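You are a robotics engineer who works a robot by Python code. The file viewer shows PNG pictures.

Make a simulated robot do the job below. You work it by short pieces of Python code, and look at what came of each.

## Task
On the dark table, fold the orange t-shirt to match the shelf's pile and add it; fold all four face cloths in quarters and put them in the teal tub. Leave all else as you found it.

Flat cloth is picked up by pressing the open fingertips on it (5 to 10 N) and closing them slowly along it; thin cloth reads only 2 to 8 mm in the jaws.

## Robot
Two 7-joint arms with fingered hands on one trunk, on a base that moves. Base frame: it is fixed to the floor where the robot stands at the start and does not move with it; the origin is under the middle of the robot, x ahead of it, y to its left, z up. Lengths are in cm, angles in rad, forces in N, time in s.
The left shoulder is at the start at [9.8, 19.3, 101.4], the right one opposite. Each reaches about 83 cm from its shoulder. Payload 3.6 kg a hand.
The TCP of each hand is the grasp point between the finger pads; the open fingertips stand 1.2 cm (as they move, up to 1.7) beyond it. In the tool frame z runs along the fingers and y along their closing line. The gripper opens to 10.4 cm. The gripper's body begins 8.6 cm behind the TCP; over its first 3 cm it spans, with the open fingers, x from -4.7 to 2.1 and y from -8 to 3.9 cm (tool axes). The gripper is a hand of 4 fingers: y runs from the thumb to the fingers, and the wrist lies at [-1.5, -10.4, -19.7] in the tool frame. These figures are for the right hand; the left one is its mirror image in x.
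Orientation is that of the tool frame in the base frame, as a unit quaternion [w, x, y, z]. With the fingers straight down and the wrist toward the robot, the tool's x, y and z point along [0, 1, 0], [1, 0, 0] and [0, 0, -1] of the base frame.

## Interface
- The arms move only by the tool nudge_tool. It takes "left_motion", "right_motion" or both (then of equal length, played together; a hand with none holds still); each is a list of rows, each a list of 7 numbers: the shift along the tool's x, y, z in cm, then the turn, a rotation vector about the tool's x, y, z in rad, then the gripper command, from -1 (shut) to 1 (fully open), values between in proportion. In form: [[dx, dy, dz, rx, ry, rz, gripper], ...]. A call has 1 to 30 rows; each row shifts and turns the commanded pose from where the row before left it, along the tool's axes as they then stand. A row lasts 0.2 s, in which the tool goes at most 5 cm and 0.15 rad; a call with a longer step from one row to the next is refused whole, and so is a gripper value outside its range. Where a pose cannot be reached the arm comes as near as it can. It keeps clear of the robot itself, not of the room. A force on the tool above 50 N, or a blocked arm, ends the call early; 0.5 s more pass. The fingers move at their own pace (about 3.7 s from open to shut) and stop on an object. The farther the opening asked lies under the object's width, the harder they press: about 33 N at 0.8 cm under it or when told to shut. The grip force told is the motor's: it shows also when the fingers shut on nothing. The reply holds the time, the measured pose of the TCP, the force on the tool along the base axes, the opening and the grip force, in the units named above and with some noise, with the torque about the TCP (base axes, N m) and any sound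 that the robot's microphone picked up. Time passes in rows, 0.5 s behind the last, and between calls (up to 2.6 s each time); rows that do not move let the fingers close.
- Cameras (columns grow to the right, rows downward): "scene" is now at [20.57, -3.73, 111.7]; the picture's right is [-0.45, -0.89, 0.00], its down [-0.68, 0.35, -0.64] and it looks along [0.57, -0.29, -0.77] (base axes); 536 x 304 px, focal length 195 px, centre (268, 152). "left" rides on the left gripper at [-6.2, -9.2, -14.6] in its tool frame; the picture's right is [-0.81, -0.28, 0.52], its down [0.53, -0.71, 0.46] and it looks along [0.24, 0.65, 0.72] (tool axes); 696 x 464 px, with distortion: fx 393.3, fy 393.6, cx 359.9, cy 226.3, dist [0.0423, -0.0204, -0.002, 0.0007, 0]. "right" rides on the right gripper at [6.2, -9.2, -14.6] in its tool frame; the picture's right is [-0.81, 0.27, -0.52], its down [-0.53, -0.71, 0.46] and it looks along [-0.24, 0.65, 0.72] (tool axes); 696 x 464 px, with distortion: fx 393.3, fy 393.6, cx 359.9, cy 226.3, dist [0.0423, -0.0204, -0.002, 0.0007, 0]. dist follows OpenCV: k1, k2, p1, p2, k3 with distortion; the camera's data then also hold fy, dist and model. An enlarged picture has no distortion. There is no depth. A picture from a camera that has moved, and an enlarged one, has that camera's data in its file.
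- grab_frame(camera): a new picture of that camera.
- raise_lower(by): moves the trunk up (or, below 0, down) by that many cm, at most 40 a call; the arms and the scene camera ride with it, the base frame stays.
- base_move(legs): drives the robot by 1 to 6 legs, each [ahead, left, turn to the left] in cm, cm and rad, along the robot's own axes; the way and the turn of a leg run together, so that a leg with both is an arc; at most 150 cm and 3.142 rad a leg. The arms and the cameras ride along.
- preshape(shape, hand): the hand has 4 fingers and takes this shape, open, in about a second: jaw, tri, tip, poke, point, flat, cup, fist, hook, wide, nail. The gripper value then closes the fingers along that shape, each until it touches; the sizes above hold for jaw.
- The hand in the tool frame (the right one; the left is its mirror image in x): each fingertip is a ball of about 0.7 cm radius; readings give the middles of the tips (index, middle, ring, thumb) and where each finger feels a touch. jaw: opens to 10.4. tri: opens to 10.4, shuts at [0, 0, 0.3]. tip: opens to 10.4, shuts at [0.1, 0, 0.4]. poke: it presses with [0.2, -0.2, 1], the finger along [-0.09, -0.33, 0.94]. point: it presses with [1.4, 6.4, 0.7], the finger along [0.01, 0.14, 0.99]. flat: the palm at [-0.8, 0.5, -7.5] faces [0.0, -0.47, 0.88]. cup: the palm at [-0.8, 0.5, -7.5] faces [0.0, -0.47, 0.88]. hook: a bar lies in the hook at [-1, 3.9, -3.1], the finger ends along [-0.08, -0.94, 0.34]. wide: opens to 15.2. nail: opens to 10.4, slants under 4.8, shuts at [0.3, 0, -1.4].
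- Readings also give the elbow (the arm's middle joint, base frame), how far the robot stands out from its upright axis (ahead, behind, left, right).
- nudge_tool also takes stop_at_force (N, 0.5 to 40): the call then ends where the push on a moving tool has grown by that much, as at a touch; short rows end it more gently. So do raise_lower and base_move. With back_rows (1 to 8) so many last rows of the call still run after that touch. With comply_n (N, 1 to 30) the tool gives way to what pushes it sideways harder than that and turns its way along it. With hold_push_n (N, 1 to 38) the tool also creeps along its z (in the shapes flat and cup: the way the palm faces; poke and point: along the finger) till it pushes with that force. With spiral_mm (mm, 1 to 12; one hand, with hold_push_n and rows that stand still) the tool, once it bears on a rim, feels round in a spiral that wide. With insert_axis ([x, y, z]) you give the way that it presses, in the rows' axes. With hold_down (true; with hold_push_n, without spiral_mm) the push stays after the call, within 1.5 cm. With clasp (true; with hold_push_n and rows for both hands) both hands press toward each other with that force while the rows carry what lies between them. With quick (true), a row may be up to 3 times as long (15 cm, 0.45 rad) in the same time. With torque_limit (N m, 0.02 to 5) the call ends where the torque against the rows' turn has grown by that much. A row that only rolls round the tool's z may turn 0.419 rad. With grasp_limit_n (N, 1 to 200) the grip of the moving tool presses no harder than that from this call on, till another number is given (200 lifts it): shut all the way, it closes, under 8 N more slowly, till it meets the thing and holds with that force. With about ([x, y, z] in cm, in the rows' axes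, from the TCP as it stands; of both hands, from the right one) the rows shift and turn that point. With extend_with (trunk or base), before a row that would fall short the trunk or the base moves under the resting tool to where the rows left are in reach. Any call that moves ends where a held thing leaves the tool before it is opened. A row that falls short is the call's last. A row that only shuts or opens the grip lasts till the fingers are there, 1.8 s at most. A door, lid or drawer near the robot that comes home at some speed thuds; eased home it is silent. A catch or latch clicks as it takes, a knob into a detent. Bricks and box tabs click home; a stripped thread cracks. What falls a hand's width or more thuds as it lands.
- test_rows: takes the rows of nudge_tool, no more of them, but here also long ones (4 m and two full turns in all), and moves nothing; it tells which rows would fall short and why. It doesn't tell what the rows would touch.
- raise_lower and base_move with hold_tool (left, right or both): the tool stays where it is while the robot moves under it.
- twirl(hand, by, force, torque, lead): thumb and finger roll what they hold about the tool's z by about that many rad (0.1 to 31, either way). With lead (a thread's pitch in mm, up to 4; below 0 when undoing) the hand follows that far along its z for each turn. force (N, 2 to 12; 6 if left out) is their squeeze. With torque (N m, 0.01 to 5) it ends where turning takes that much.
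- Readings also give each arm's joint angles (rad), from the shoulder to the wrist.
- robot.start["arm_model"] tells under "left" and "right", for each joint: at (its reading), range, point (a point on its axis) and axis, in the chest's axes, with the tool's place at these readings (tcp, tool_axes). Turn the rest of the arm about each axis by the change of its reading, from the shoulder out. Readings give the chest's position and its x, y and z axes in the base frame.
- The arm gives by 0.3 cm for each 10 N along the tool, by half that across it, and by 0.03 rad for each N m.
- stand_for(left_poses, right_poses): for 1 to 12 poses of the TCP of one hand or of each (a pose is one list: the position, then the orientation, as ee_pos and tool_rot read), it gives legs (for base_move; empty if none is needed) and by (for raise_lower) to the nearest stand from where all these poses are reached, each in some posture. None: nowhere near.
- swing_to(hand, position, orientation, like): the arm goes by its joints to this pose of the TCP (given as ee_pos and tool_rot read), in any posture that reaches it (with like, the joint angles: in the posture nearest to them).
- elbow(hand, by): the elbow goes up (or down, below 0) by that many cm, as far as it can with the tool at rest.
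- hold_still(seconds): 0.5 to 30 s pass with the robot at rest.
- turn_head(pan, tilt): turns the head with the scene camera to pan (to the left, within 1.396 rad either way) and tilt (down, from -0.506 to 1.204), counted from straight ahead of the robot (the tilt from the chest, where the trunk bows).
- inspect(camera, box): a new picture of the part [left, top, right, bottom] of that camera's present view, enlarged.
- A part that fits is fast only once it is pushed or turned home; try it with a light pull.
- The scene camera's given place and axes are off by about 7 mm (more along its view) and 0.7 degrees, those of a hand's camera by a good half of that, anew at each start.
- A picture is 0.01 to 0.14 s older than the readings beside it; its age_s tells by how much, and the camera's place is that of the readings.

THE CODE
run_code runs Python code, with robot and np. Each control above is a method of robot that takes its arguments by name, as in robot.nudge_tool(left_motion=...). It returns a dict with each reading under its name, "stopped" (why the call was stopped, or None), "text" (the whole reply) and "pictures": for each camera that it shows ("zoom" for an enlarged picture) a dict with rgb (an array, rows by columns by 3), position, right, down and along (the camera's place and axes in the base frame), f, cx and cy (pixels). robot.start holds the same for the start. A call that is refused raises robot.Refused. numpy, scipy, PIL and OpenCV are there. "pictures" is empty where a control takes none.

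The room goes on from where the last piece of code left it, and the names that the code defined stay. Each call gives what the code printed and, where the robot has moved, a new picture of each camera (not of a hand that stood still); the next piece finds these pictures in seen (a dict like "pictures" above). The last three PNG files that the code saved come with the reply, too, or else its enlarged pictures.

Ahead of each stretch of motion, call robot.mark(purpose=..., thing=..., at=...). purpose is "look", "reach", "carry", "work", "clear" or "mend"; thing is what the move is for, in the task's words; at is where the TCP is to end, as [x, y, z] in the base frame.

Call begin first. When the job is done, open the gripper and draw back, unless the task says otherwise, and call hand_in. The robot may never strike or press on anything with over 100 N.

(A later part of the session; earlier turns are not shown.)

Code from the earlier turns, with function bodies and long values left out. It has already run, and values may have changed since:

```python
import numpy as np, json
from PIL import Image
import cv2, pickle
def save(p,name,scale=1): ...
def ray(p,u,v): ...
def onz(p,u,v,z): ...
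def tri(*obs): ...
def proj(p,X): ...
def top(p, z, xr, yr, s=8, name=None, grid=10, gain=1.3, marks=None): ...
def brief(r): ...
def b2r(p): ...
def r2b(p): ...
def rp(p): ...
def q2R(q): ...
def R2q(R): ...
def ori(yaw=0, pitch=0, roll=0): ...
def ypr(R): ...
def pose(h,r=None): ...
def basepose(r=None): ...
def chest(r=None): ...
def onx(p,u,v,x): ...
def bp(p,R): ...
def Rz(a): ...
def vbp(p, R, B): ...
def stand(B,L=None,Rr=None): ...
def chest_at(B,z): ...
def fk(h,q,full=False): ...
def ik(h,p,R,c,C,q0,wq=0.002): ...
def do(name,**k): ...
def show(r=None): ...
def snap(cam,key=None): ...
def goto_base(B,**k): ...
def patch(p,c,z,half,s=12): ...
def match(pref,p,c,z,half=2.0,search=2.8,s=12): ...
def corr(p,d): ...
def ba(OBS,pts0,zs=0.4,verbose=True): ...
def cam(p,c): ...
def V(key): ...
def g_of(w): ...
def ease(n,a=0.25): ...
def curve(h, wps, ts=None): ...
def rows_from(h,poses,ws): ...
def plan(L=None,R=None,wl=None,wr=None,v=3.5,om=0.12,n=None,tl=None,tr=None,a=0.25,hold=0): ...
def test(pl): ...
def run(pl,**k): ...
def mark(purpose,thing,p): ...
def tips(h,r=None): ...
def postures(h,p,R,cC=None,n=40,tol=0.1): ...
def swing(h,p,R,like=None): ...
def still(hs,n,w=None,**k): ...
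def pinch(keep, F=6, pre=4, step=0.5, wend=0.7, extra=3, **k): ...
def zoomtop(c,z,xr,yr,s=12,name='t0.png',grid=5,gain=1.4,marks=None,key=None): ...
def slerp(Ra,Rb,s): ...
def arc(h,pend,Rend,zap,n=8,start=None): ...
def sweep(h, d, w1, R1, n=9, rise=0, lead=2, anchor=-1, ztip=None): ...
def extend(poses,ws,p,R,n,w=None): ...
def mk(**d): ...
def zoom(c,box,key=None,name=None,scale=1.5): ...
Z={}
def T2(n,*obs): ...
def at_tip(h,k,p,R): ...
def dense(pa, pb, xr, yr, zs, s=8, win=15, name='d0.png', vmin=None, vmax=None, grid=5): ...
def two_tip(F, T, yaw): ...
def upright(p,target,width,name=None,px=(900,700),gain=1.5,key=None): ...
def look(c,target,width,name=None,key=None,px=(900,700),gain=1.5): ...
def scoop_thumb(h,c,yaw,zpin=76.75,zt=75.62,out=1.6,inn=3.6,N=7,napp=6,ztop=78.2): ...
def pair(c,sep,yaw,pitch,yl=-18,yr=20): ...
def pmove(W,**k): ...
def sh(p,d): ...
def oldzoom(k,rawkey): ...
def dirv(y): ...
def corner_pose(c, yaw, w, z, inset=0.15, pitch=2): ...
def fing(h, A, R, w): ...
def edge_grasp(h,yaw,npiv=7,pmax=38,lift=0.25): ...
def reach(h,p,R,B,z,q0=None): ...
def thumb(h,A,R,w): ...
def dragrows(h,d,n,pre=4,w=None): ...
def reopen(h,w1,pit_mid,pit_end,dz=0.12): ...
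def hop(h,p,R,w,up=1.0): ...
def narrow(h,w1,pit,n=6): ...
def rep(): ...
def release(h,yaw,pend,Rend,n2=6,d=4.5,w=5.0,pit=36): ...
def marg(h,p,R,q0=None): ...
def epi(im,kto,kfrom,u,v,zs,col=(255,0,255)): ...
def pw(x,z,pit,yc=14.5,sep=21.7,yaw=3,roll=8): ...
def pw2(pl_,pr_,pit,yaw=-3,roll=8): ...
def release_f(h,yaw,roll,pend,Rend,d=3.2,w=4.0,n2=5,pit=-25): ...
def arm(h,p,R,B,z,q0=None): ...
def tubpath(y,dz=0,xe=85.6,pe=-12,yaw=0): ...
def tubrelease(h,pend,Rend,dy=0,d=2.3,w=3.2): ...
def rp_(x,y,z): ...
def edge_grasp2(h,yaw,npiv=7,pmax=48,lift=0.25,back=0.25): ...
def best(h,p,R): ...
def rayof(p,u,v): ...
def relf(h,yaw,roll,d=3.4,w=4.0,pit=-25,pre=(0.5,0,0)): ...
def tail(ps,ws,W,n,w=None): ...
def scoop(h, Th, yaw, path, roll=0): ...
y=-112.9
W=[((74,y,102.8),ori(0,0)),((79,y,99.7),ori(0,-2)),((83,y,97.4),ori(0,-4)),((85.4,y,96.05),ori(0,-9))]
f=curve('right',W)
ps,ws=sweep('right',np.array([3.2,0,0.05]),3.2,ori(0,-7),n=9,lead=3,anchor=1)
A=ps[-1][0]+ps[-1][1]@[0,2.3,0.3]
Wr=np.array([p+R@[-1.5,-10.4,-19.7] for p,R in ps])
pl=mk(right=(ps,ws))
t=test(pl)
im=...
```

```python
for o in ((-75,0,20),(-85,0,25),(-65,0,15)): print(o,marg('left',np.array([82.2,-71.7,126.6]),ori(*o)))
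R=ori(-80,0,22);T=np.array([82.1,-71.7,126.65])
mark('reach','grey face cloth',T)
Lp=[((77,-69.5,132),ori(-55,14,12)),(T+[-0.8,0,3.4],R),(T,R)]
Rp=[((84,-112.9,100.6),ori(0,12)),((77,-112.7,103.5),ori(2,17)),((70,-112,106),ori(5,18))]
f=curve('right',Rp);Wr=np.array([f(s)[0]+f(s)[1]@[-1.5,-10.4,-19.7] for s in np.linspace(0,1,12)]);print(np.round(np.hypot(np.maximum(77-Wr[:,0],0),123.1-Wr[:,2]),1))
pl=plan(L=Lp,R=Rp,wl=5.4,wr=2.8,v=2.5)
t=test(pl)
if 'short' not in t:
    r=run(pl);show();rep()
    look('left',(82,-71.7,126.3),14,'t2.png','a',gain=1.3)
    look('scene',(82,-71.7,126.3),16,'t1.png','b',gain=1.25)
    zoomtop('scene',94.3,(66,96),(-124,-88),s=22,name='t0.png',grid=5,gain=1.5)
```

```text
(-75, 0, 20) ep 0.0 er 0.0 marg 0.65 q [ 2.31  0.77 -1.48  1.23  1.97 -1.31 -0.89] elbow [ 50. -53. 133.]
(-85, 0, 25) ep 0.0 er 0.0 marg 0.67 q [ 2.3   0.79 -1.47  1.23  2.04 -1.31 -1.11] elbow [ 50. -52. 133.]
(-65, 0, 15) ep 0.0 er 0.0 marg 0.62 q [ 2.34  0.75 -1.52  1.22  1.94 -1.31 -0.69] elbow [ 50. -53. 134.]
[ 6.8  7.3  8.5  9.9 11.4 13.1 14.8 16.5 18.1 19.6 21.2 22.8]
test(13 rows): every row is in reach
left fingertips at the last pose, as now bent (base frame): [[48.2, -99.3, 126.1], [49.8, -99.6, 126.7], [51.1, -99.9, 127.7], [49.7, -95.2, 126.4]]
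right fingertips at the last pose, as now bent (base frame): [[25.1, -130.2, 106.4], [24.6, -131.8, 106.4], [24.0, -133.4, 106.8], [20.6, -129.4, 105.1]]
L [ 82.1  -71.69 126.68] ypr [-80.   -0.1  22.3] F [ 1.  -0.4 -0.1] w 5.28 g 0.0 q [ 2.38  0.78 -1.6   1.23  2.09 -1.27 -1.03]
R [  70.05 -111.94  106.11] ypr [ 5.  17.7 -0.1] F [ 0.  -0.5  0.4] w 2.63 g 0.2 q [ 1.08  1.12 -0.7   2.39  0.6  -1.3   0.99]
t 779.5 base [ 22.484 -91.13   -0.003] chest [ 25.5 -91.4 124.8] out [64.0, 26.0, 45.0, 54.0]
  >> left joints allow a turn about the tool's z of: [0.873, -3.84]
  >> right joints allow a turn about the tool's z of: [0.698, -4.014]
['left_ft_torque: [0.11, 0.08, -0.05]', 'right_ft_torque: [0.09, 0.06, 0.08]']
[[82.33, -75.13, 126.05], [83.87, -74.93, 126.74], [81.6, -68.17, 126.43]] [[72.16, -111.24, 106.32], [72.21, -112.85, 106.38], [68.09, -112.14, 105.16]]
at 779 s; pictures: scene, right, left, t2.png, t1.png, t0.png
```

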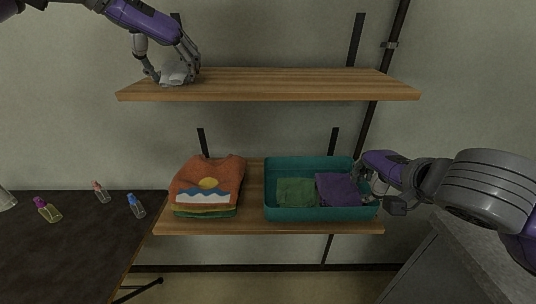

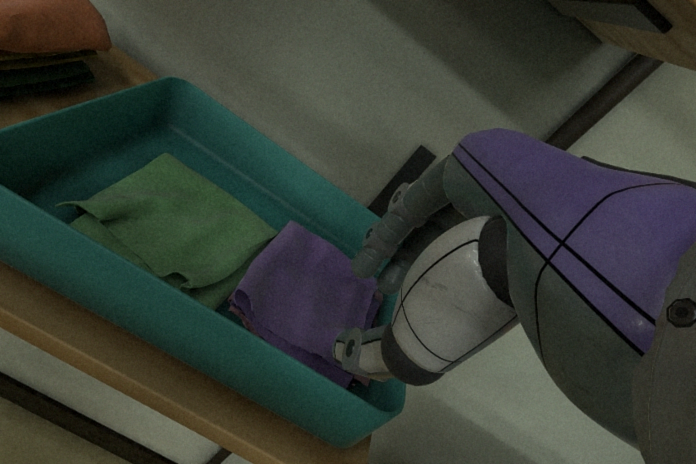

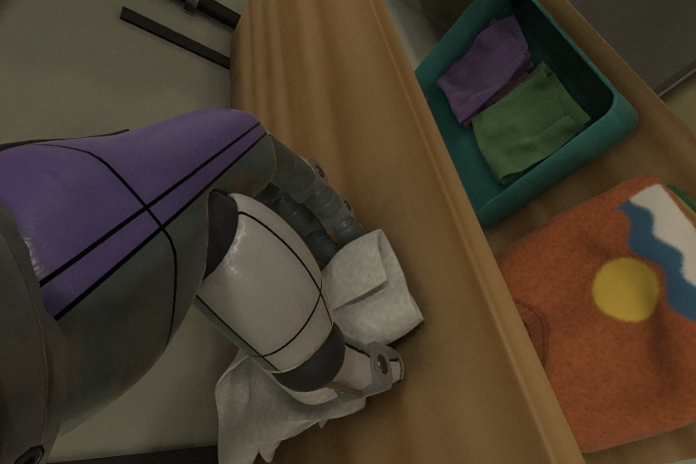

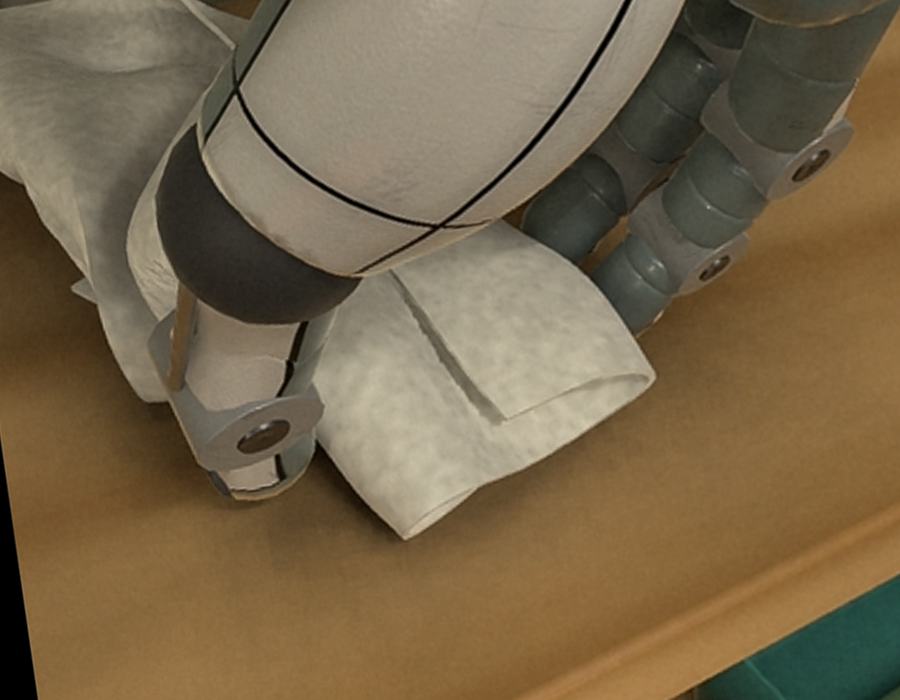

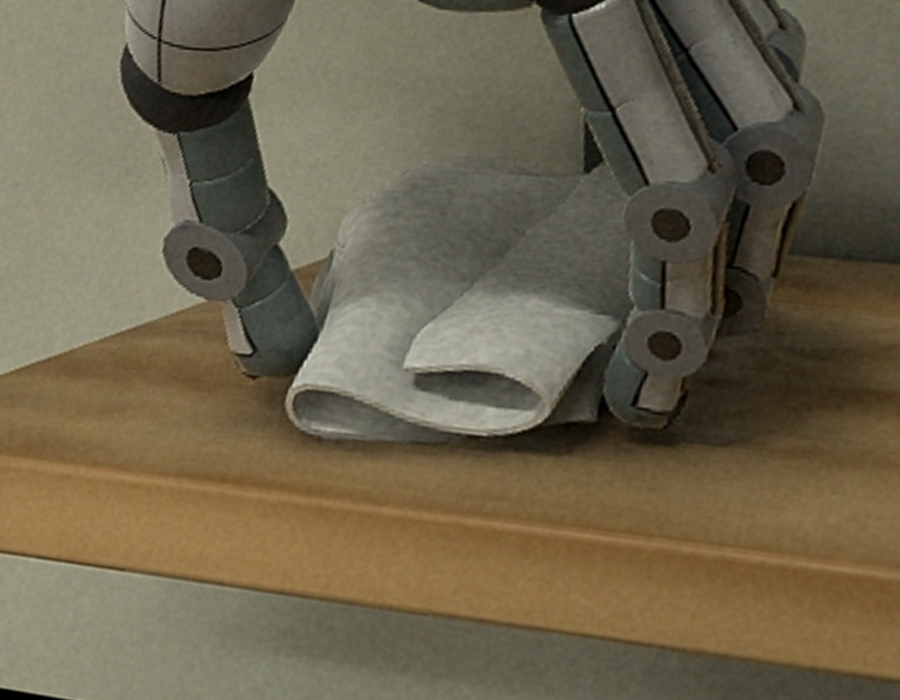

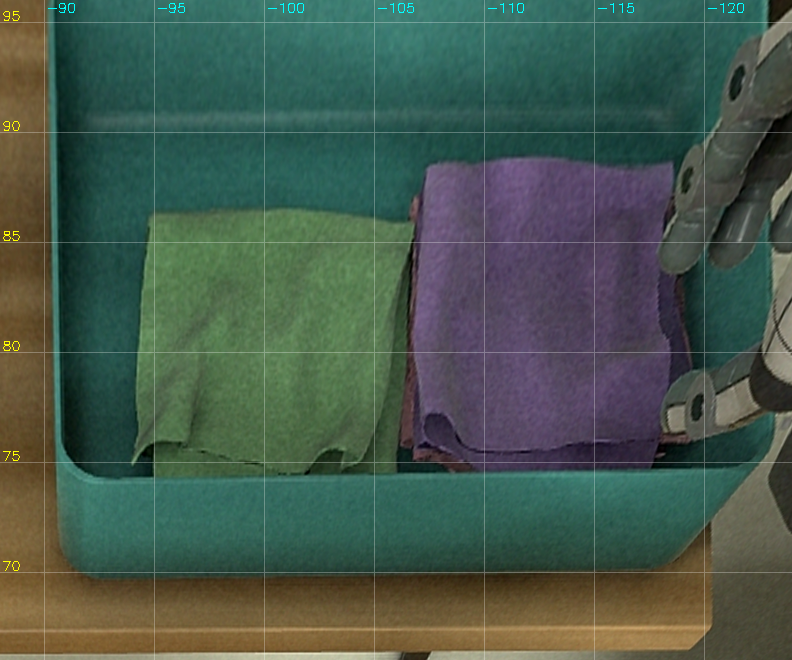

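```python
p,R=pose('left')
ws=list(np.linspace(5.3,1.4,8)[1:])+[0]*4
r=run(mk(left=([(p+[0,0,-0.1],R)]*len(ws),ws)),grasp_limit_n=12);show()
if not r['stopped'] and r['left_width']>0.3:
    mark('carry','grey face cloth',(66,-75,137))
    pl=plan(L=[(p+[-1.5,0,4],R),((74,-73,135.5),ori(-60,3,12)),((66,-75,137),ori(-45,5,0))],wl=0,v=3.0)
    t=test(pl)
    if 'short' not in t:
        r=run(pl);show()
        look('scene',(66,-75,122),42,'t1.png','b',gain=1.3)
```

```text
L [ 82.1  -71.69 126.55] ypr [-80.   -0.1  22.3] F [ 1.  -0.6  0.1] w 1.27 g 11.8 q [ 2.37  0.78 -1.6   1.23  2.09 -1.27 -1.03]
R [  70.06 -111.94  106.08] ypr [ 5.2 17.8  0. ] F [-0.1 -0.7  0.7] w 2.63 g 0.1 q [ 1.08  1.12 -0.7   2.39  0.6  -1.3   0.98]
t 782.5 base [ 22.484 -91.13   -0.003] chest [ 25.5 -91.4 124.8] out [64.0, 26.0, 45.0, 54.0]
  >> left_mean force: [0.75, -0.87, -0.07]
  >> right_mean force: [-0.25, -0.59, 0.64]
  >> left joints allow a turn about the tool's z of: [0.873, -3.84]
test(10 rows): every row is in reach
left fingertips at the last pose, as now bent (base frame): [[32.8, -95.6, 136.9], [34.4, -94.9, 137.0], [35.8, -94.1, 137.1], [32.7, -94.0, 137.0]]
STOPPED: stopped in row 10 (left hand): the arm was blocked (hand on something outside); the commanded pose is now the measured one
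L [ 69.83 -73.88 134.28] ypr [-50.8   3.    4. ] F [ 1.1 -0.8  0.1] w 0.73 g 11.4 q [ 2.62  0.91 -1.56  1.58  2.04 -1.4  -0.1 ]
R [  70.11 -111.93  106.09] ypr [ 5.  17.6  0. ] F [-0.4 -0.6  0.9] w 2.63 g 0.0 q [ 1.08  1.12 -0.7   2.39  0.6  -1.31  0.98]
t 785.7 base [ 22.493 -91.127  -0.003] chest [ 25.5 -91.4 124.8] out [53.0, 26.0, 49.0, 54.0]
  >> left joints allow a turn about the tool's z of: [1.222, -2.443]
  >> the left wrist leant on something, up to 48 N
  >> hardest press of base, trunk or arm so far: 42 N
  >> stops so far: 1
  >> stopped in row 10 (left hand): the arm was blocked (hand on something outside); the commanded pose is now the measured one
at 786 s; hardest press of base, trunk or arm so far: 42 N; pictures: scene, left, t1.png
```

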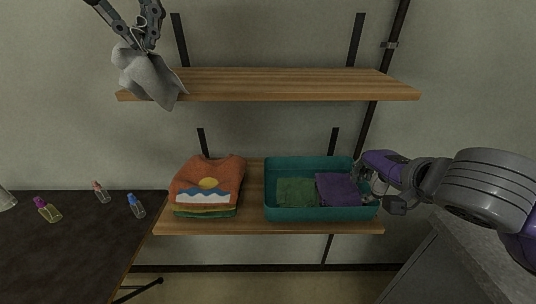

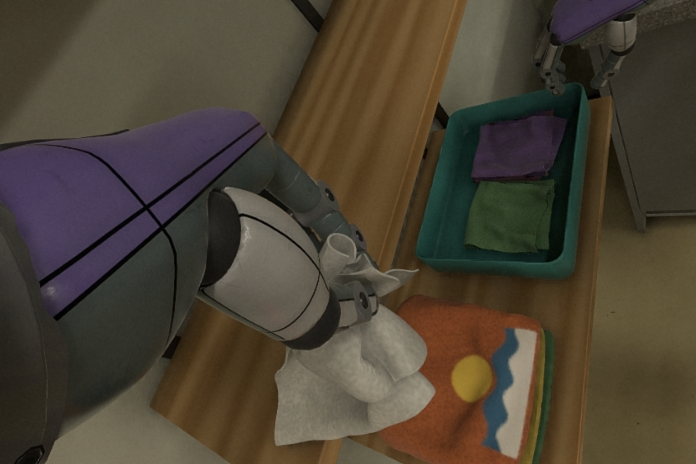

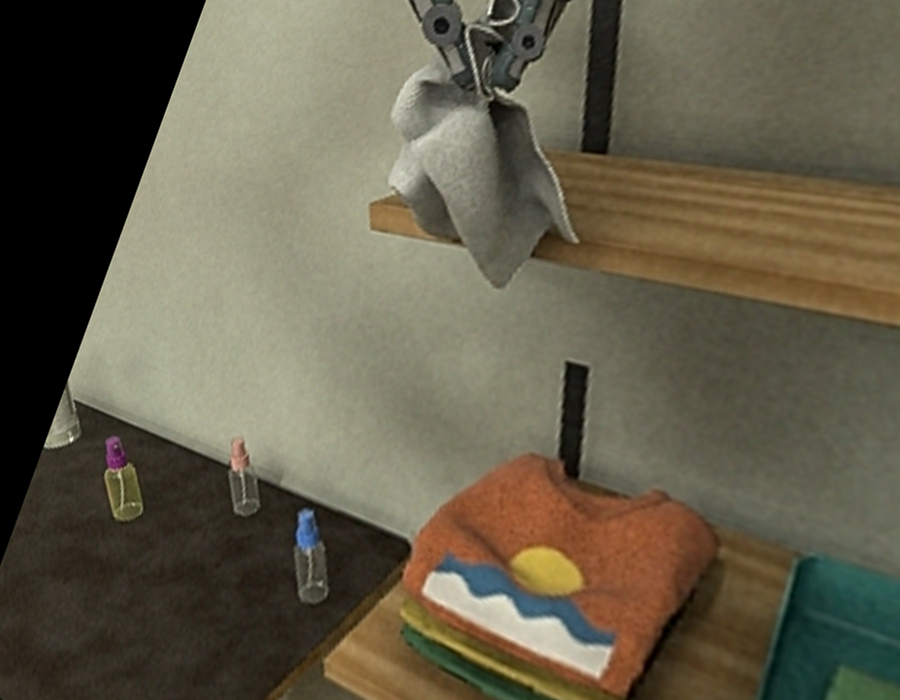

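```python
p,R=pose('left');print('wrist',p+R@[1.5,-10.4,-19.7])
mark('mend','grey face cloth',(63,-75,130))
pl=plan(L=[(p+[-1,0,-2],ori(-48,8,4)),((63,-75,130),ori(-35,15,0))],wl=0,v=2.5)
t=test(pl)
if 'short' not in t:
    r=run(pl);show()
    mark('look','top shelf',pose('left')[0])
    r=do('turn_head',pan=0.0,tilt=-0.45)
    Image.fromarray(np.clip(cv2.resize(snap('scene')['rgb'],(1072,608)).astype(float)*1.3,0,255).astype(np.uint8)).save('t0.png')
```

```text
wrist [ 62.721 -64.926 153.46 ]
test(5 rows): every row is in reach
left fingertips at the last pose, as now bent (base frame): [[30.2, -94.5, 129.9], [31.5, -93.4, 129.9], [32.7, -92.2, 130.2], [29.8, -92.9, 129.8]]
L [ 63.02 -75.04 129.96] ypr [-34.7  15.2  -0.1] F [ 1.4 -0.4 -0.1] w 0.73 g 12.2 q [ 2.65  1.24 -1.53  2.17  1.8  -1.18  0.47]
R [  70.08 -111.93  106.14] ypr [ 5.2 17.8  0. ] F [-0.1 -0.8  0.6] w 2.63 g 0.1 q [ 1.08  1.12 -0.7   2.39  0.6  -1.31  0.98]
t 787.5 base [ 22.493 -91.127  -0.003] chest [ 25.5 -91.4 124.8] out [53.0, 26.0, 54.0, 54.0]
  >> left joints allow a turn about the tool's z of: [3.142, -2.618]
  >> hardest press of base, trunk or arm so far: 42 N
  >> stops so far: 1
at 790 s; hardest press of base, trunk or arm so far: 42 N; pictures: scene, left, t0.png
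```

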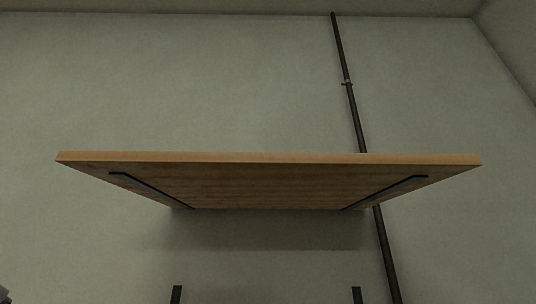

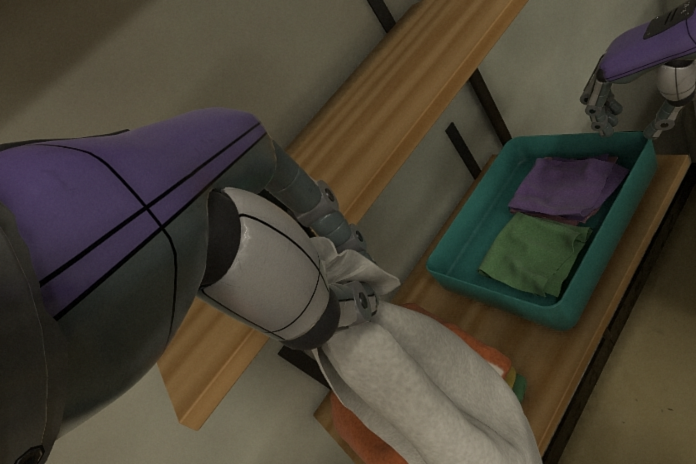

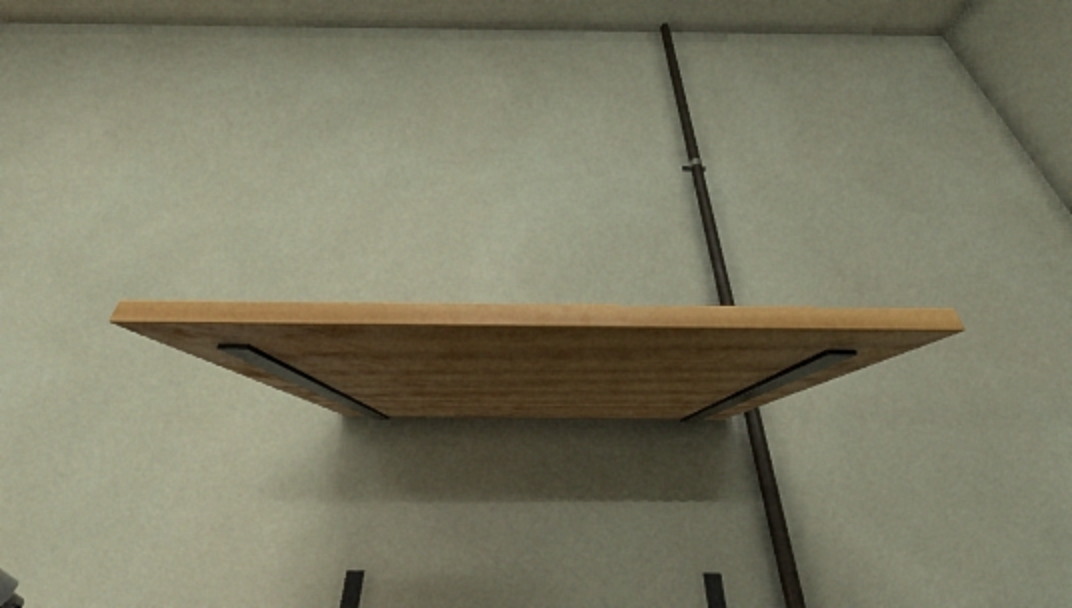

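```python
sc=cam(snap('scene'),'scene');print(onz(sc,56,161,159.5),onz(sc,482,165,159.5))
mark('carry','grey face cloth',(43,23,130))
r=do('turn_head',pan=0.0,tilt=0.68)
look('scene',(63,-75,116),42,'t1.png','b',gain=1.3)
r=do('base_move',legs=[[-11,11,0],[-9.3,86.5,0.003]]);show()
look('scene',pose('left')[0]+[0,0,-14],42,'t2.png','b',gain=1.3)
```

```text
[ 65.906 -58.737 159.5  ] [  66.414 -125.754  159.5  ]
L [ 42.23  22.01 129.99] ypr [-34.3  15.   -0.1] F [ 1.3 -0.2 -0.2] w 0.73 g 12.0 q [ 2.65  1.24 -1.53  2.16  1.81 -1.18  0.47]
R [ 49.66 -14.84 106.15] ypr [ 5.6 17.7  0. ] F [-0.1 -0.7  0.5] w 2.63 g 0.0 q [ 1.08  1.12 -0.7   2.39  0.6  -1.31  0.98]
t 801.9 base [1.502 5.759 0.002] chest [  4.9   5.3 124.8] out [53.0, 26.0, 54.0, 54.0]
  >> hardest press of base, trunk or arm so far: 42 N
  >> stops so far: 1
at 804 s; hardest press of base, trunk or arm so far: 42 N; pictures: scene, right, left, t1.png, t2.png
```

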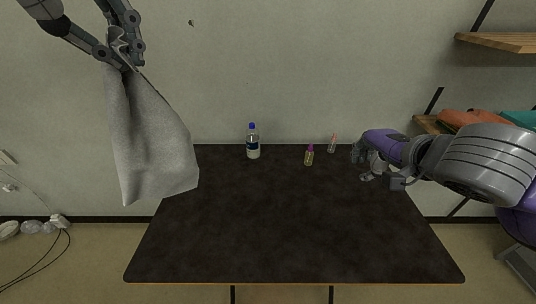

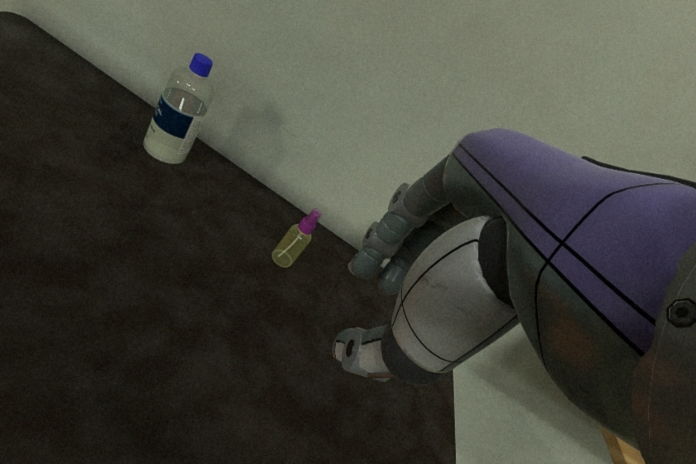

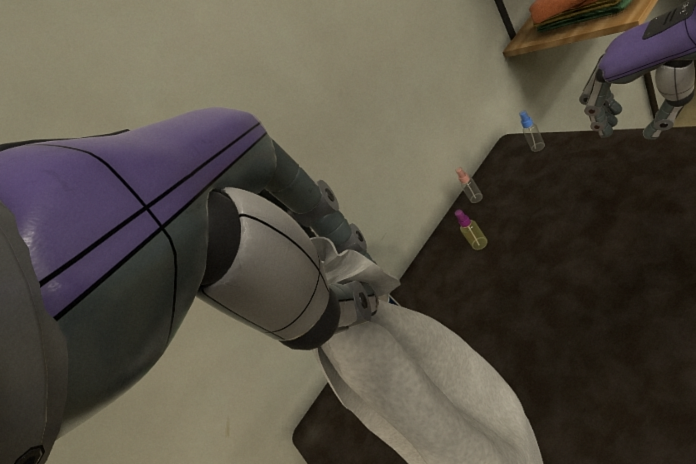

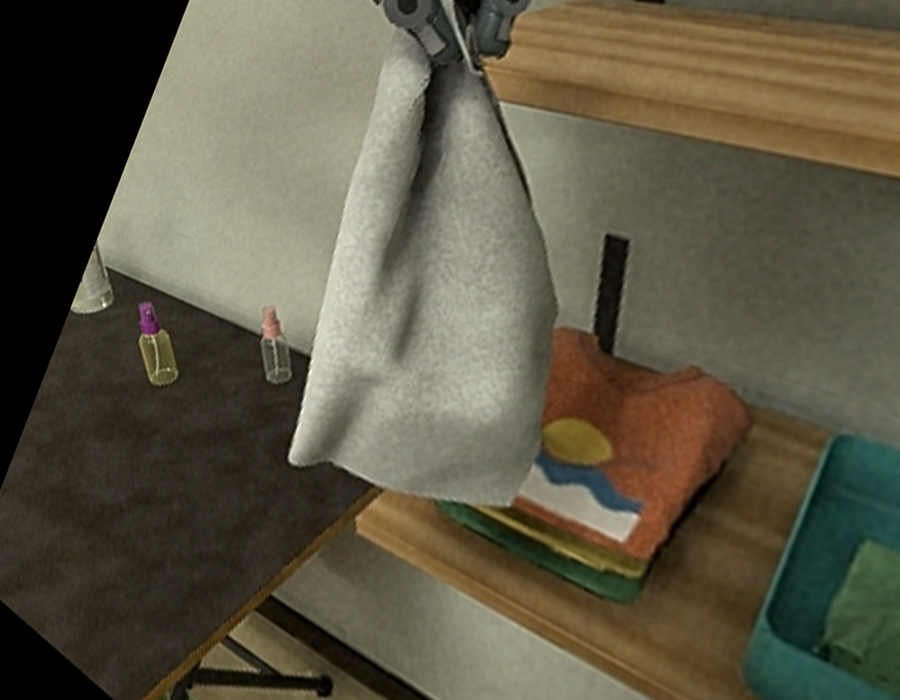

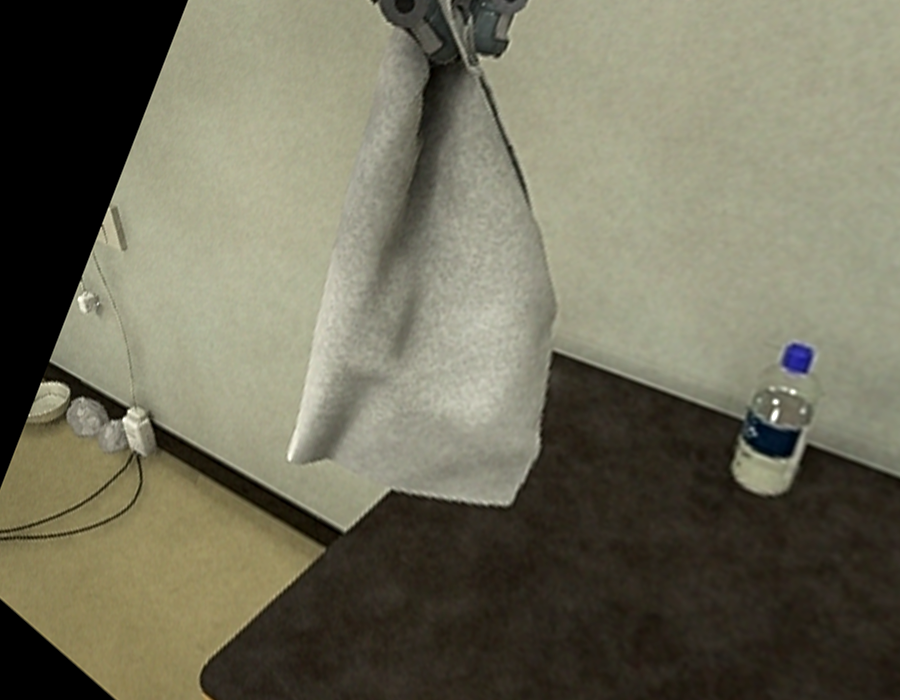

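```python
mark('reach','grey face cloth',(52,1,99))
pl=plan(L=[((51,20,115),ori(-36,10,0))],R=[((52,0,99.5),ori(5,0,46))],wl=0,wr=2.8,v=3.2)
t=test(pl)
if 'short' not in t:
    r=run(pl);show()
    look('scene',(51,19,100),34,'t0.png','b',gain=1.3,px=(800,900))
    look('right',(51,18,95),28,'t1.png','c',gain=1.4,px=(800,900))
```

```text
test(10 rows): every row is in reach
left fingertips at the last pose, as now bent (base frame): [[54.9, -1.9, 114.8], [56.2, -0.9, 114.9], [57.4, 0.3, 115.1], [54.6, -0.3, 114.8]]
right fingertips at the last pose, as now bent (base frame): [[50.4, -19.5, 99.6], [50.1, -20.6, 98.4], [49.6, -21.9, 97.5], [46.2, -18.7, 99.3]]
L [ 51.01  20.06 114.98] ypr [-35.8  10.3  -0.2] F [ 1.1 -0.1 -0.1] w 0.73 g 12.9 q [ 2.32  1.11 -1.74  2.08  1.48 -0.87  0.45]
R [52.    0.03 99.48] ypr [ 4.8  0.  45.9] F [ 1.3 -1.2  1. ] w 2.63 g 0.0 q [ 0.94  0.78 -0.69  1.97  1.04 -0.87  0.99]
t 806.5 base [1.508 5.772 0.002] chest [  4.9   5.4 124.8] out [56.0, 26.0, 53.0, 48.0]
  >> left joints allow a turn about the tool's z of: [3.142, -2.618]
  >> right joints allow a turn about the tool's z of: [2.443, -3.316]
  >> hardest press of base, trunk or arm so far: 42 N
  >> stops so far: 1
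at 807 s; hardest press of base, trunk or arm so far: 42 N; pictures: scene, right, left, t0.png, t1.png
```

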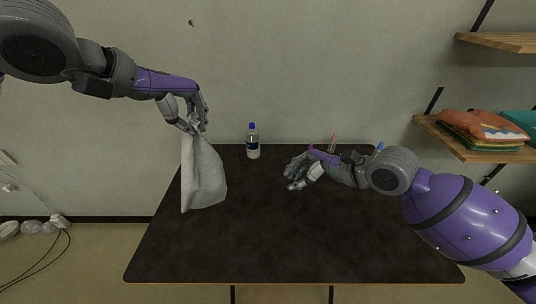

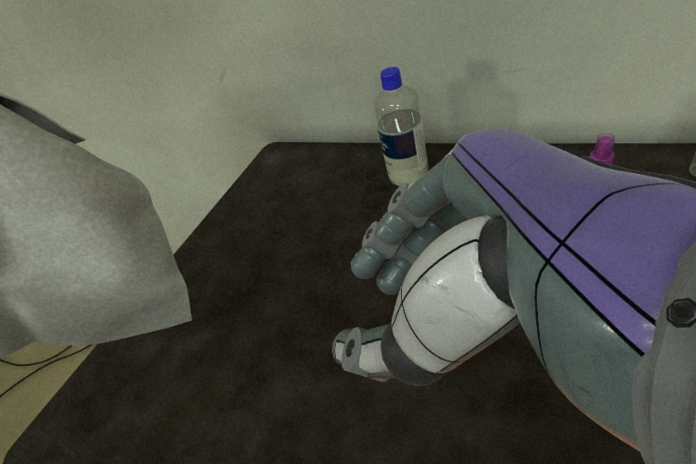

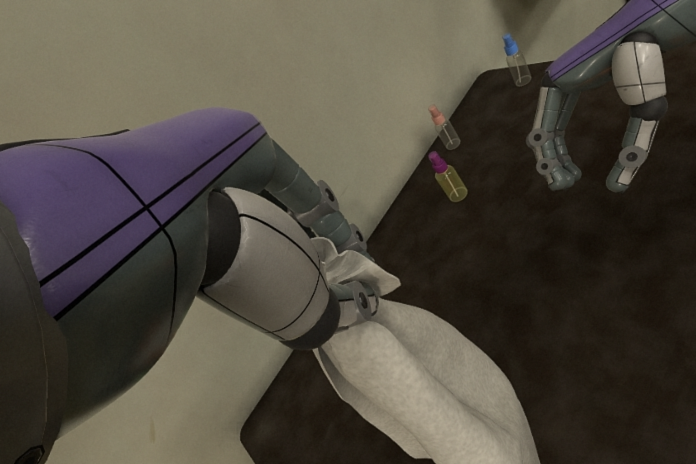

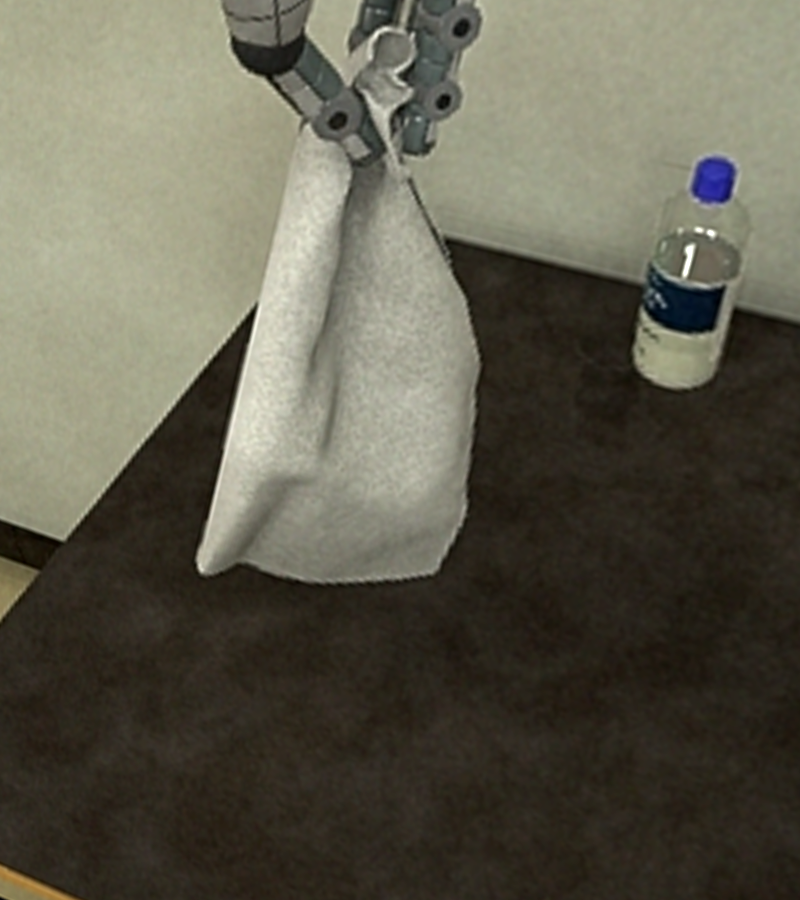

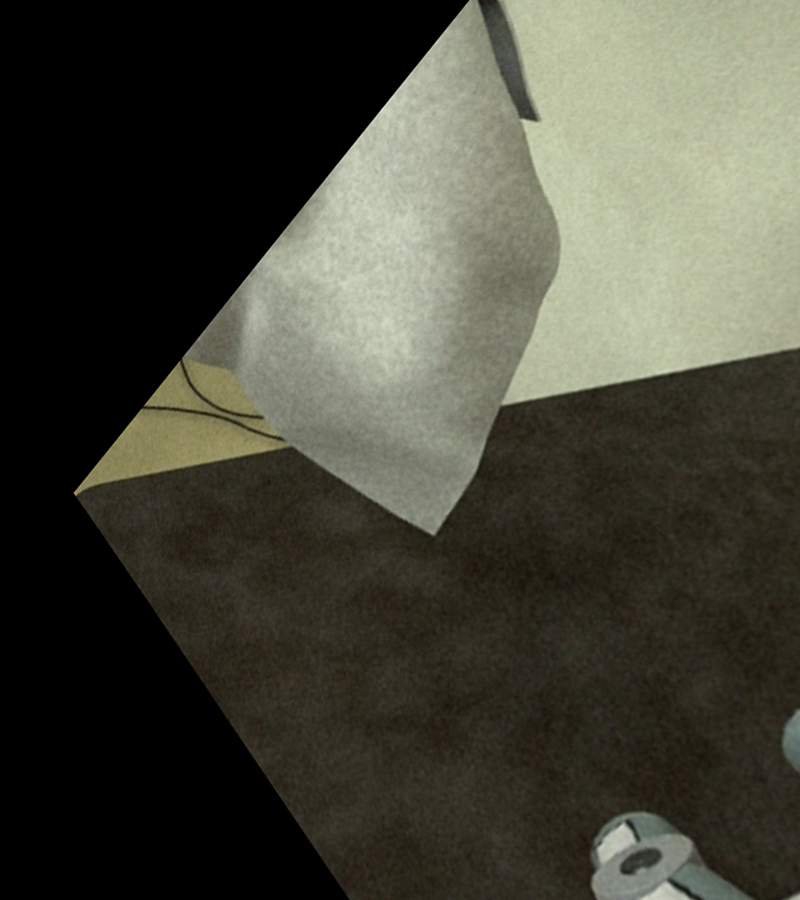

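```python
pL=pose('left')[0]
Hc=T2('H',('b',440,573,1),('c',434,535,1));print(np.linalg.norm(Hc-pL))
T2('kink',('b',466,512,1),('c',478,468,1));T2('bulge',('b',480,365,1),('c',560,245,1))
im=Z['b']['rgb'].copy()
for (u,v),col in (((380,505),(255,0,0)),((300,450),(0,255,0)),((540,121),(0,255,255)),((478,468),(255,255,0)),((510,385),(255,0,255))):
    im=epi(im,'b','c',u,v,np.arange(84,108,1.0),col)
Image.fromarray(cv2.resize(im[200:700,200:700],(1000,1000))).save('t0.png')
look('left',(52,21,100),24,'t1.png','a',gain=1.3)
```

```text
H [52.13 17.39 91.2 ] [0.01, 0.01]
23.955679165723456
kink [53.43 16.7  94.57] [0.01, 0.01]
bulge [ 55.66  17.12 102.13] [0.36, 0.36]
at 807 s; hardest press of base, trunk or arm so far: 42 N; pictures: t0.png, t1.png
```

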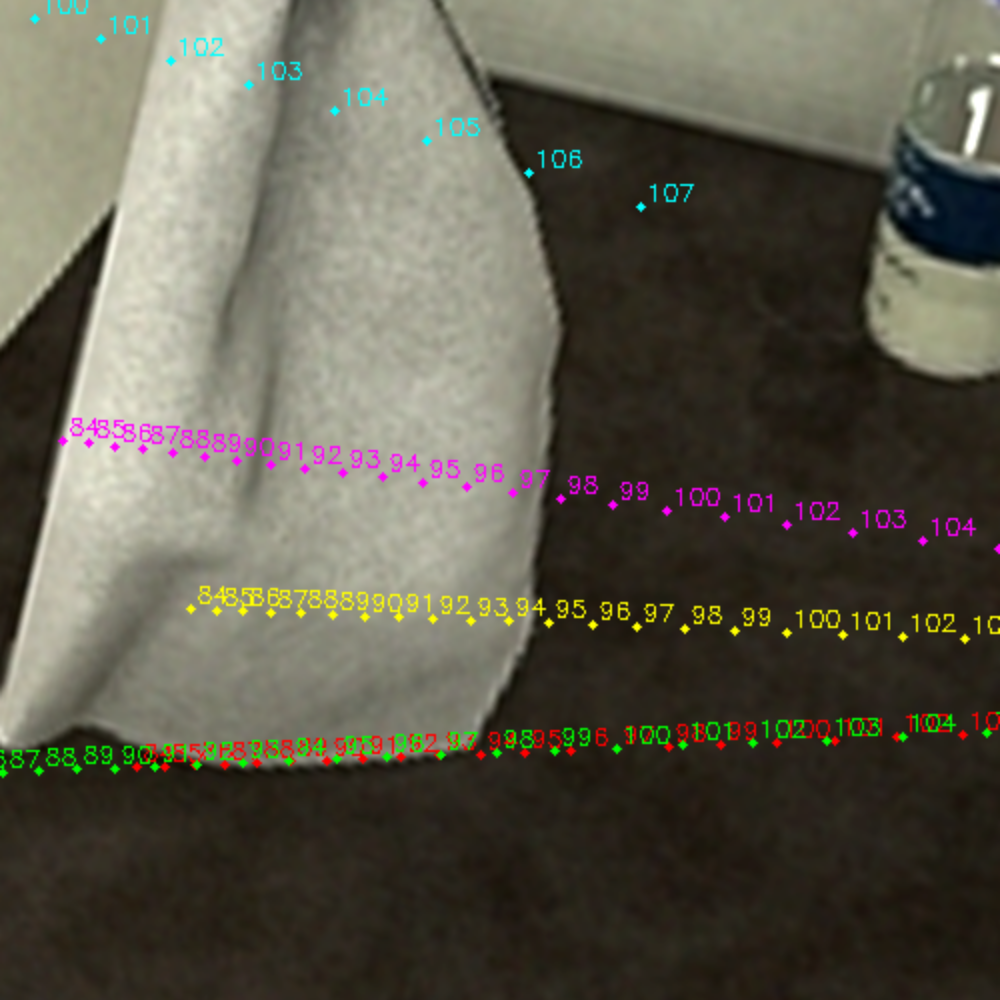

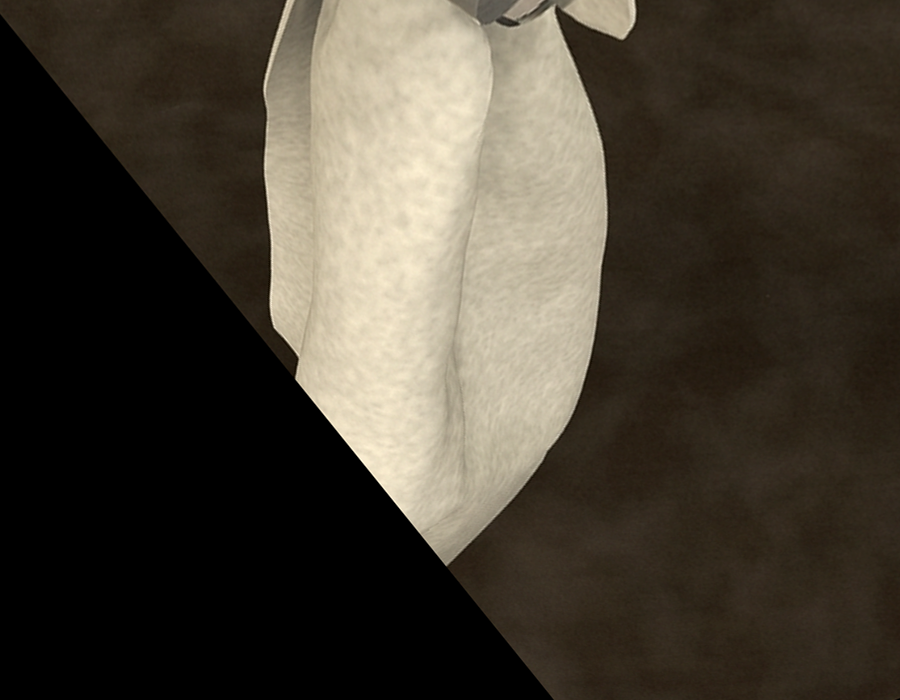

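```python
e1=np.array([53.43,16.7,94.57])-Hc;e1/=np.linalg.norm(e1)
o=Z['c']['position'];nrm=np.cross(ray(Z['c'],434,535)[1],ray(Z['c'],350,486)[1]);e2=np.cross(nrm,e1);e2/=np.linalg.norm(e2)
if proj(Z['c'],Hc+e2)[0]>434: e2=-e2
n=np.cross(e2,e1);print(e1,e2,n,proj(Z['b'],Hc+3*e2))
for psi,pit,ro in ((25,0,80),(35,0,80),(45,0,75)):
    R=ori(psi,pit,ro);print((psi,pit,ro),R.T@e1,R.T@e2,marg('right',Hc+1.7*(e1+e2),R))
```

```text
[ 0.354 -0.188  0.916] [-0.725  0.564  0.395] [ 0.591  0.804 -0.063] (array(389.563), array(579.273))
(25, 0, 80) [ 0.847  0.241 -0.474] [ 0.531 -0.419  0.737] ep 0.0 er 0.0 marg 0.64 q [ 0.96  0.23 -0.8   1.18  2.01 -0.75 -0.06] elbow [ 26. -19. 100.]
(35, 0, 80) [ 0.841  0.182 -0.51 ] [ 0.542 -0.27   0.796] ep 0.0 er 0.0 marg 0.48 q [ 1.02  0.08 -0.61  0.92  1.88 -1.1  -0.15] elbow [ 28. -15. 101.]
(45, 0, 75) [ 0.786  0.117 -0.607] [ 0.618 -0.114  0.778] ep 0.0 er 0.0 marg 0.37 q [ 1.17 -0.03 -0.52  0.64  1.75 -1.33 -0.28] elbow [ 31. -11. 105.]
at 807 s; hardest press of base, trunk or arm so far: 42 N; pictures: none, as the robot has not moved
```

```python
pL,RL=pose('left');Q=Rz(np.radians(-28));pL2=np.array([48.5,16.5,116.5])
H2=pL2+Q@(Hc-pL);f1,f2=Q@e1,Q@e2
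R=ori(24,0,88);G=H2+1.7*(f1+f2);Pp=G-R[:,2]*6.0
print(H2,G,R.T@f1,R.T@f2,marg('right',Pp,R),marg('right',G,R))
mark('reach','grey face cloth',G)
pl=plan(L=[(pL2,Q@RL)],R=[(Pp,R)],wl=0,wr=2.8,v=2.5)
t=test(pl)
if 'short' not in t:
    r=run(pl);show()
    look('scene',H2+[0,0,3],16,'t0.png','b',gain=1.3)
    look('right',H2+[0,0,3],16,'t1.png','c',gain=1.4)
    print(proj(Z['b'],H2),proj(Z['c'],H2))
```

```text
[48.234 13.616 92.72 ] [47.977 14.478 94.95 ] [ 0.902  0.07  -0.426] [ 0.427 -0.002  0.904] ep 0.0 er 0.0 marg 0.74 q [ 0.8   0.34 -0.54  1.28  2.06 -0.96 -0.05] elbow [ 22. -23.  98.] ep 0.0 er 0.0 marg 0.69 q [ 0.77  0.29 -0.64  1.38  2.01 -0.81 -0.01] elbow [ 21. -21.  97.]
test(9 rows): every row is in reach
left fingertips at the last pose, as now bent (base frame): [[50.6, -4.2, 116.3], [52.3, -3.9, 116.4], [53.9, -3.4, 116.6], [51.1, -2.6, 116.3]]
right fingertips at the last pose, as now bent (base frame): [[52.2, -10.1, 95.7], [52.2, -10.2, 94.1], [52.2, -10.6, 92.5], [47.9, -10.4, 95.2]]
L [ 48.45  16.44 116.54] ypr [-64.   10.1  -0.5] F [ 1.1 -0.3 -0.3] w 0.73 g 12.1 q [ 2.24  1.04 -1.63  1.94  2.   -0.91 -0.27]
R [50.36  9.12 95.2 ] ypr [24.1  0.1 88.2] F [ 1.3 -2.4  0.9] w 2.63 g 0.0 q [ 0.8   0.33 -0.53  1.28  2.06 -0.96 -0.05]
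t 809.3 base [1.508 5.772 0.002] chest [  4.9   5.4 124.8] out [56.0, 26.0, 51.0, 35.0]
  >> left joints allow a turn about the tool's z of: [2.793, -3.491]
  >> right joints allow a turn about the tool's z of: [2.094, -0.873]
  >> hardest press of base, trunk or arm so far: 42 N
  >> stops so far: 1
(array(450.), array(448.607)) (array(450.), array(505.624))
at 810 s; hardest press of base, trunk or arm so far: 42 N; pictures: scene, right, left, t0.png, t1.png
```

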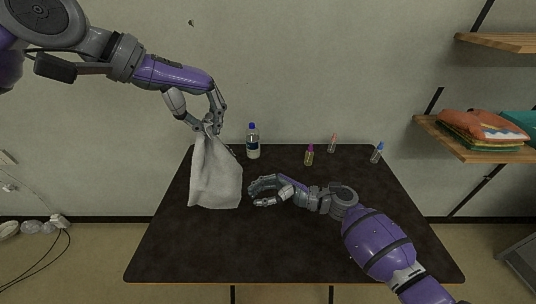

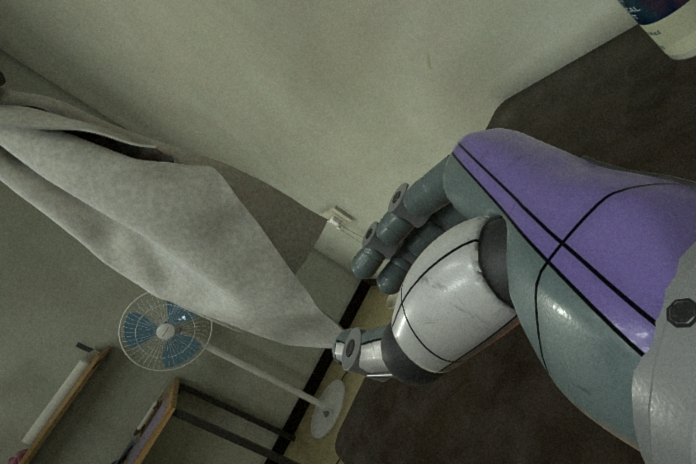

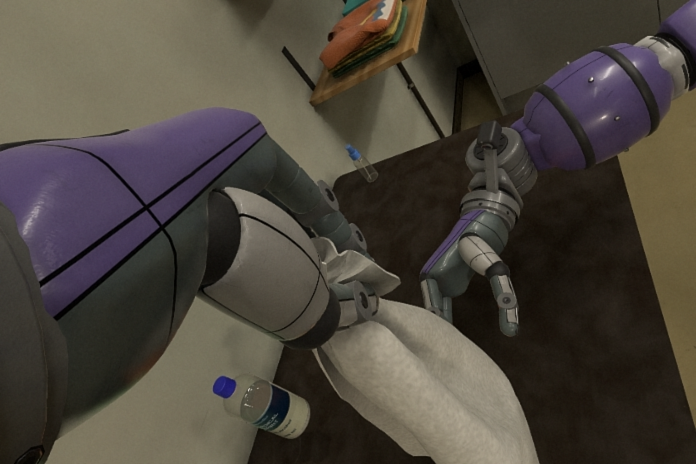

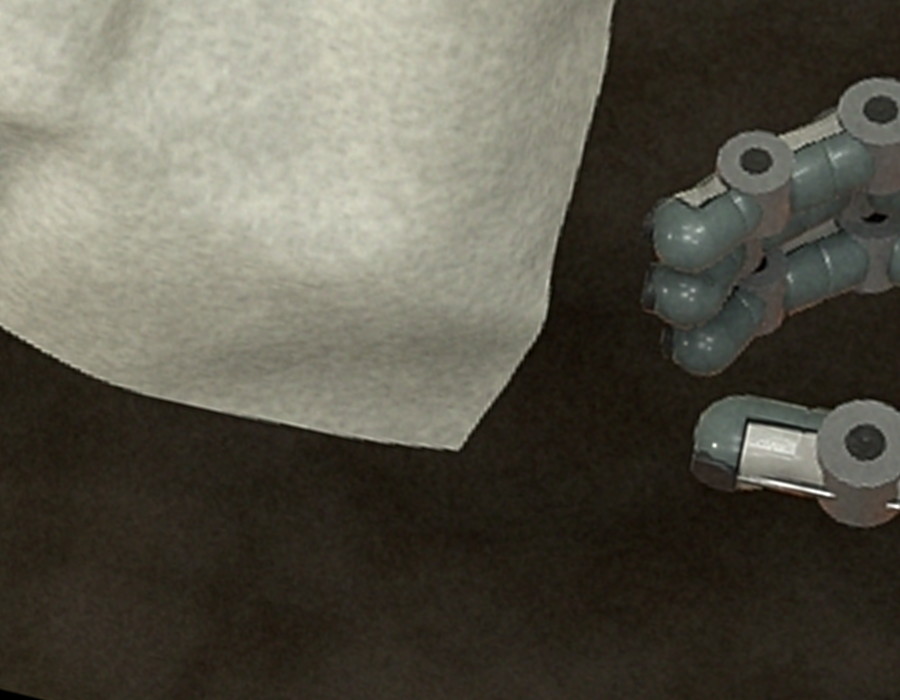

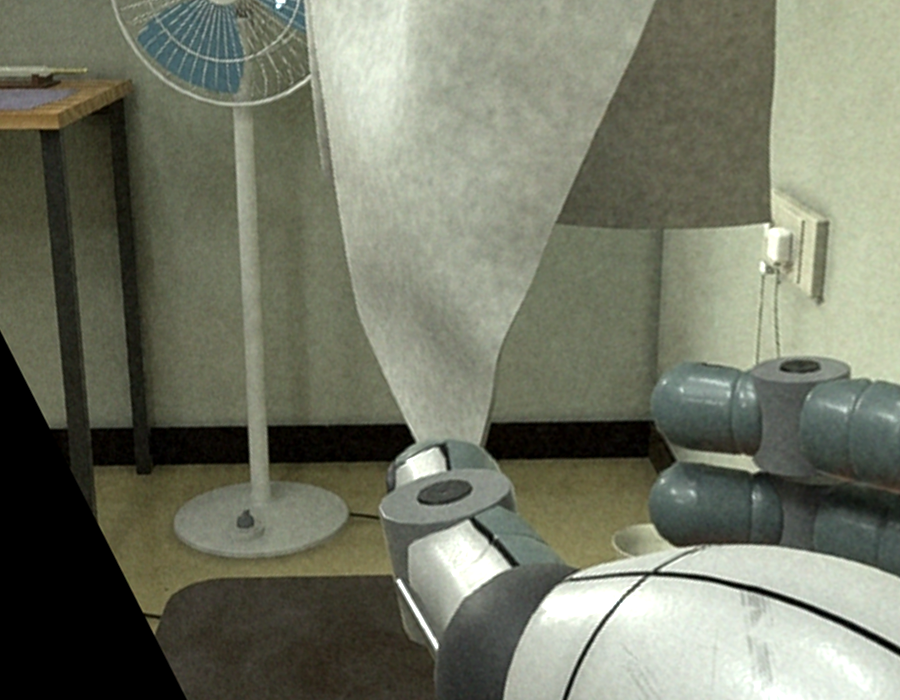

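```python
k=T2('kink',('b',543,325,1),('c',499,352,1))
Hh=onz(Z['b'],459,450,H2[2]);print(Hh)
R=ori(24,0,88);G=Hh+2.1*f1+1.7*f2;T=G-0.35*R[:,2]
mark('reach','grey face cloth',T)
p,_=pose('right')
ps=[(p+(T-p)*s,R) for s in ease(6)]+[(T,R)]*6;ws=[2.8]*6+[2.2,1.5,0,0,0,0]
pl=mk(right=(ps,ws));t=test(pl)
if 'short' not in t:
    r=run(pl,grasp_limit_n=18);show();rep()
    look('scene',G,14,'t0.png','b',gain=1.3)
    look('right',G,12,'t1.png','c',gain=1.4)
```

```text
kink [48.98 12.11 96.11] [0.03, 0.03]
[48.25  13.447 92.72 ]
test(12 rows): every row is in reach
right fingertips at the last pose, as now bent (base frame): [[52.0, -4.9, 95.9], [52.0, -5.0, 94.2], [52.0, -5.5, 92.6], [47.7, -5.2, 95.3]]
L [ 48.46  16.45 116.52] ypr [-63.9  10.1  -0.5] F [ 1.1 -0.4 -0.3] w 0.73 g 12.4 q [ 2.24  1.04 -1.63  1.94  2.   -0.91 -0.27]
R [48.26 13.77 95.26] ypr [24.1 -0.  88.1] F [ 1.3 -2.5  1. ] w 0.0 g 18.1 q [ 0.77  0.3  -0.62  1.38  2.01 -0.83 -0.  ]
t 815.1 base [1.504 5.782 0.002] chest [  4.9   5.4 124.8] out [54.0, 26.0, 51.0, 34.0]
  >> left_mean force: [0.93, -0.77, -0.14]
  >> right_mean force: [0.35, -2.74, 0.92]
  >> right joints allow a turn about the tool's z of: [2.269, -1.047]
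  >> hardest press of base, trunk or arm so far: 42 N
  >> stops so far: 1
['left_ft_torque: [0.1, 0.09, -0.1]', 'right_ft_torque: [-0.15, 0.08, 0.24]']
[[48.41, 15.19, 116.38], [49.9, 16.11, 116.35], [48.24, 16.7, 116.31]] [[48.3, 14.26, 95.77], [48.35, 14.37, 94.12], [47.44, 13.82, 95.16]]
at 815 s; hardest press of base, trunk or arm so far: 42 N; pictures: scene, right, t0.png, t1.png
```

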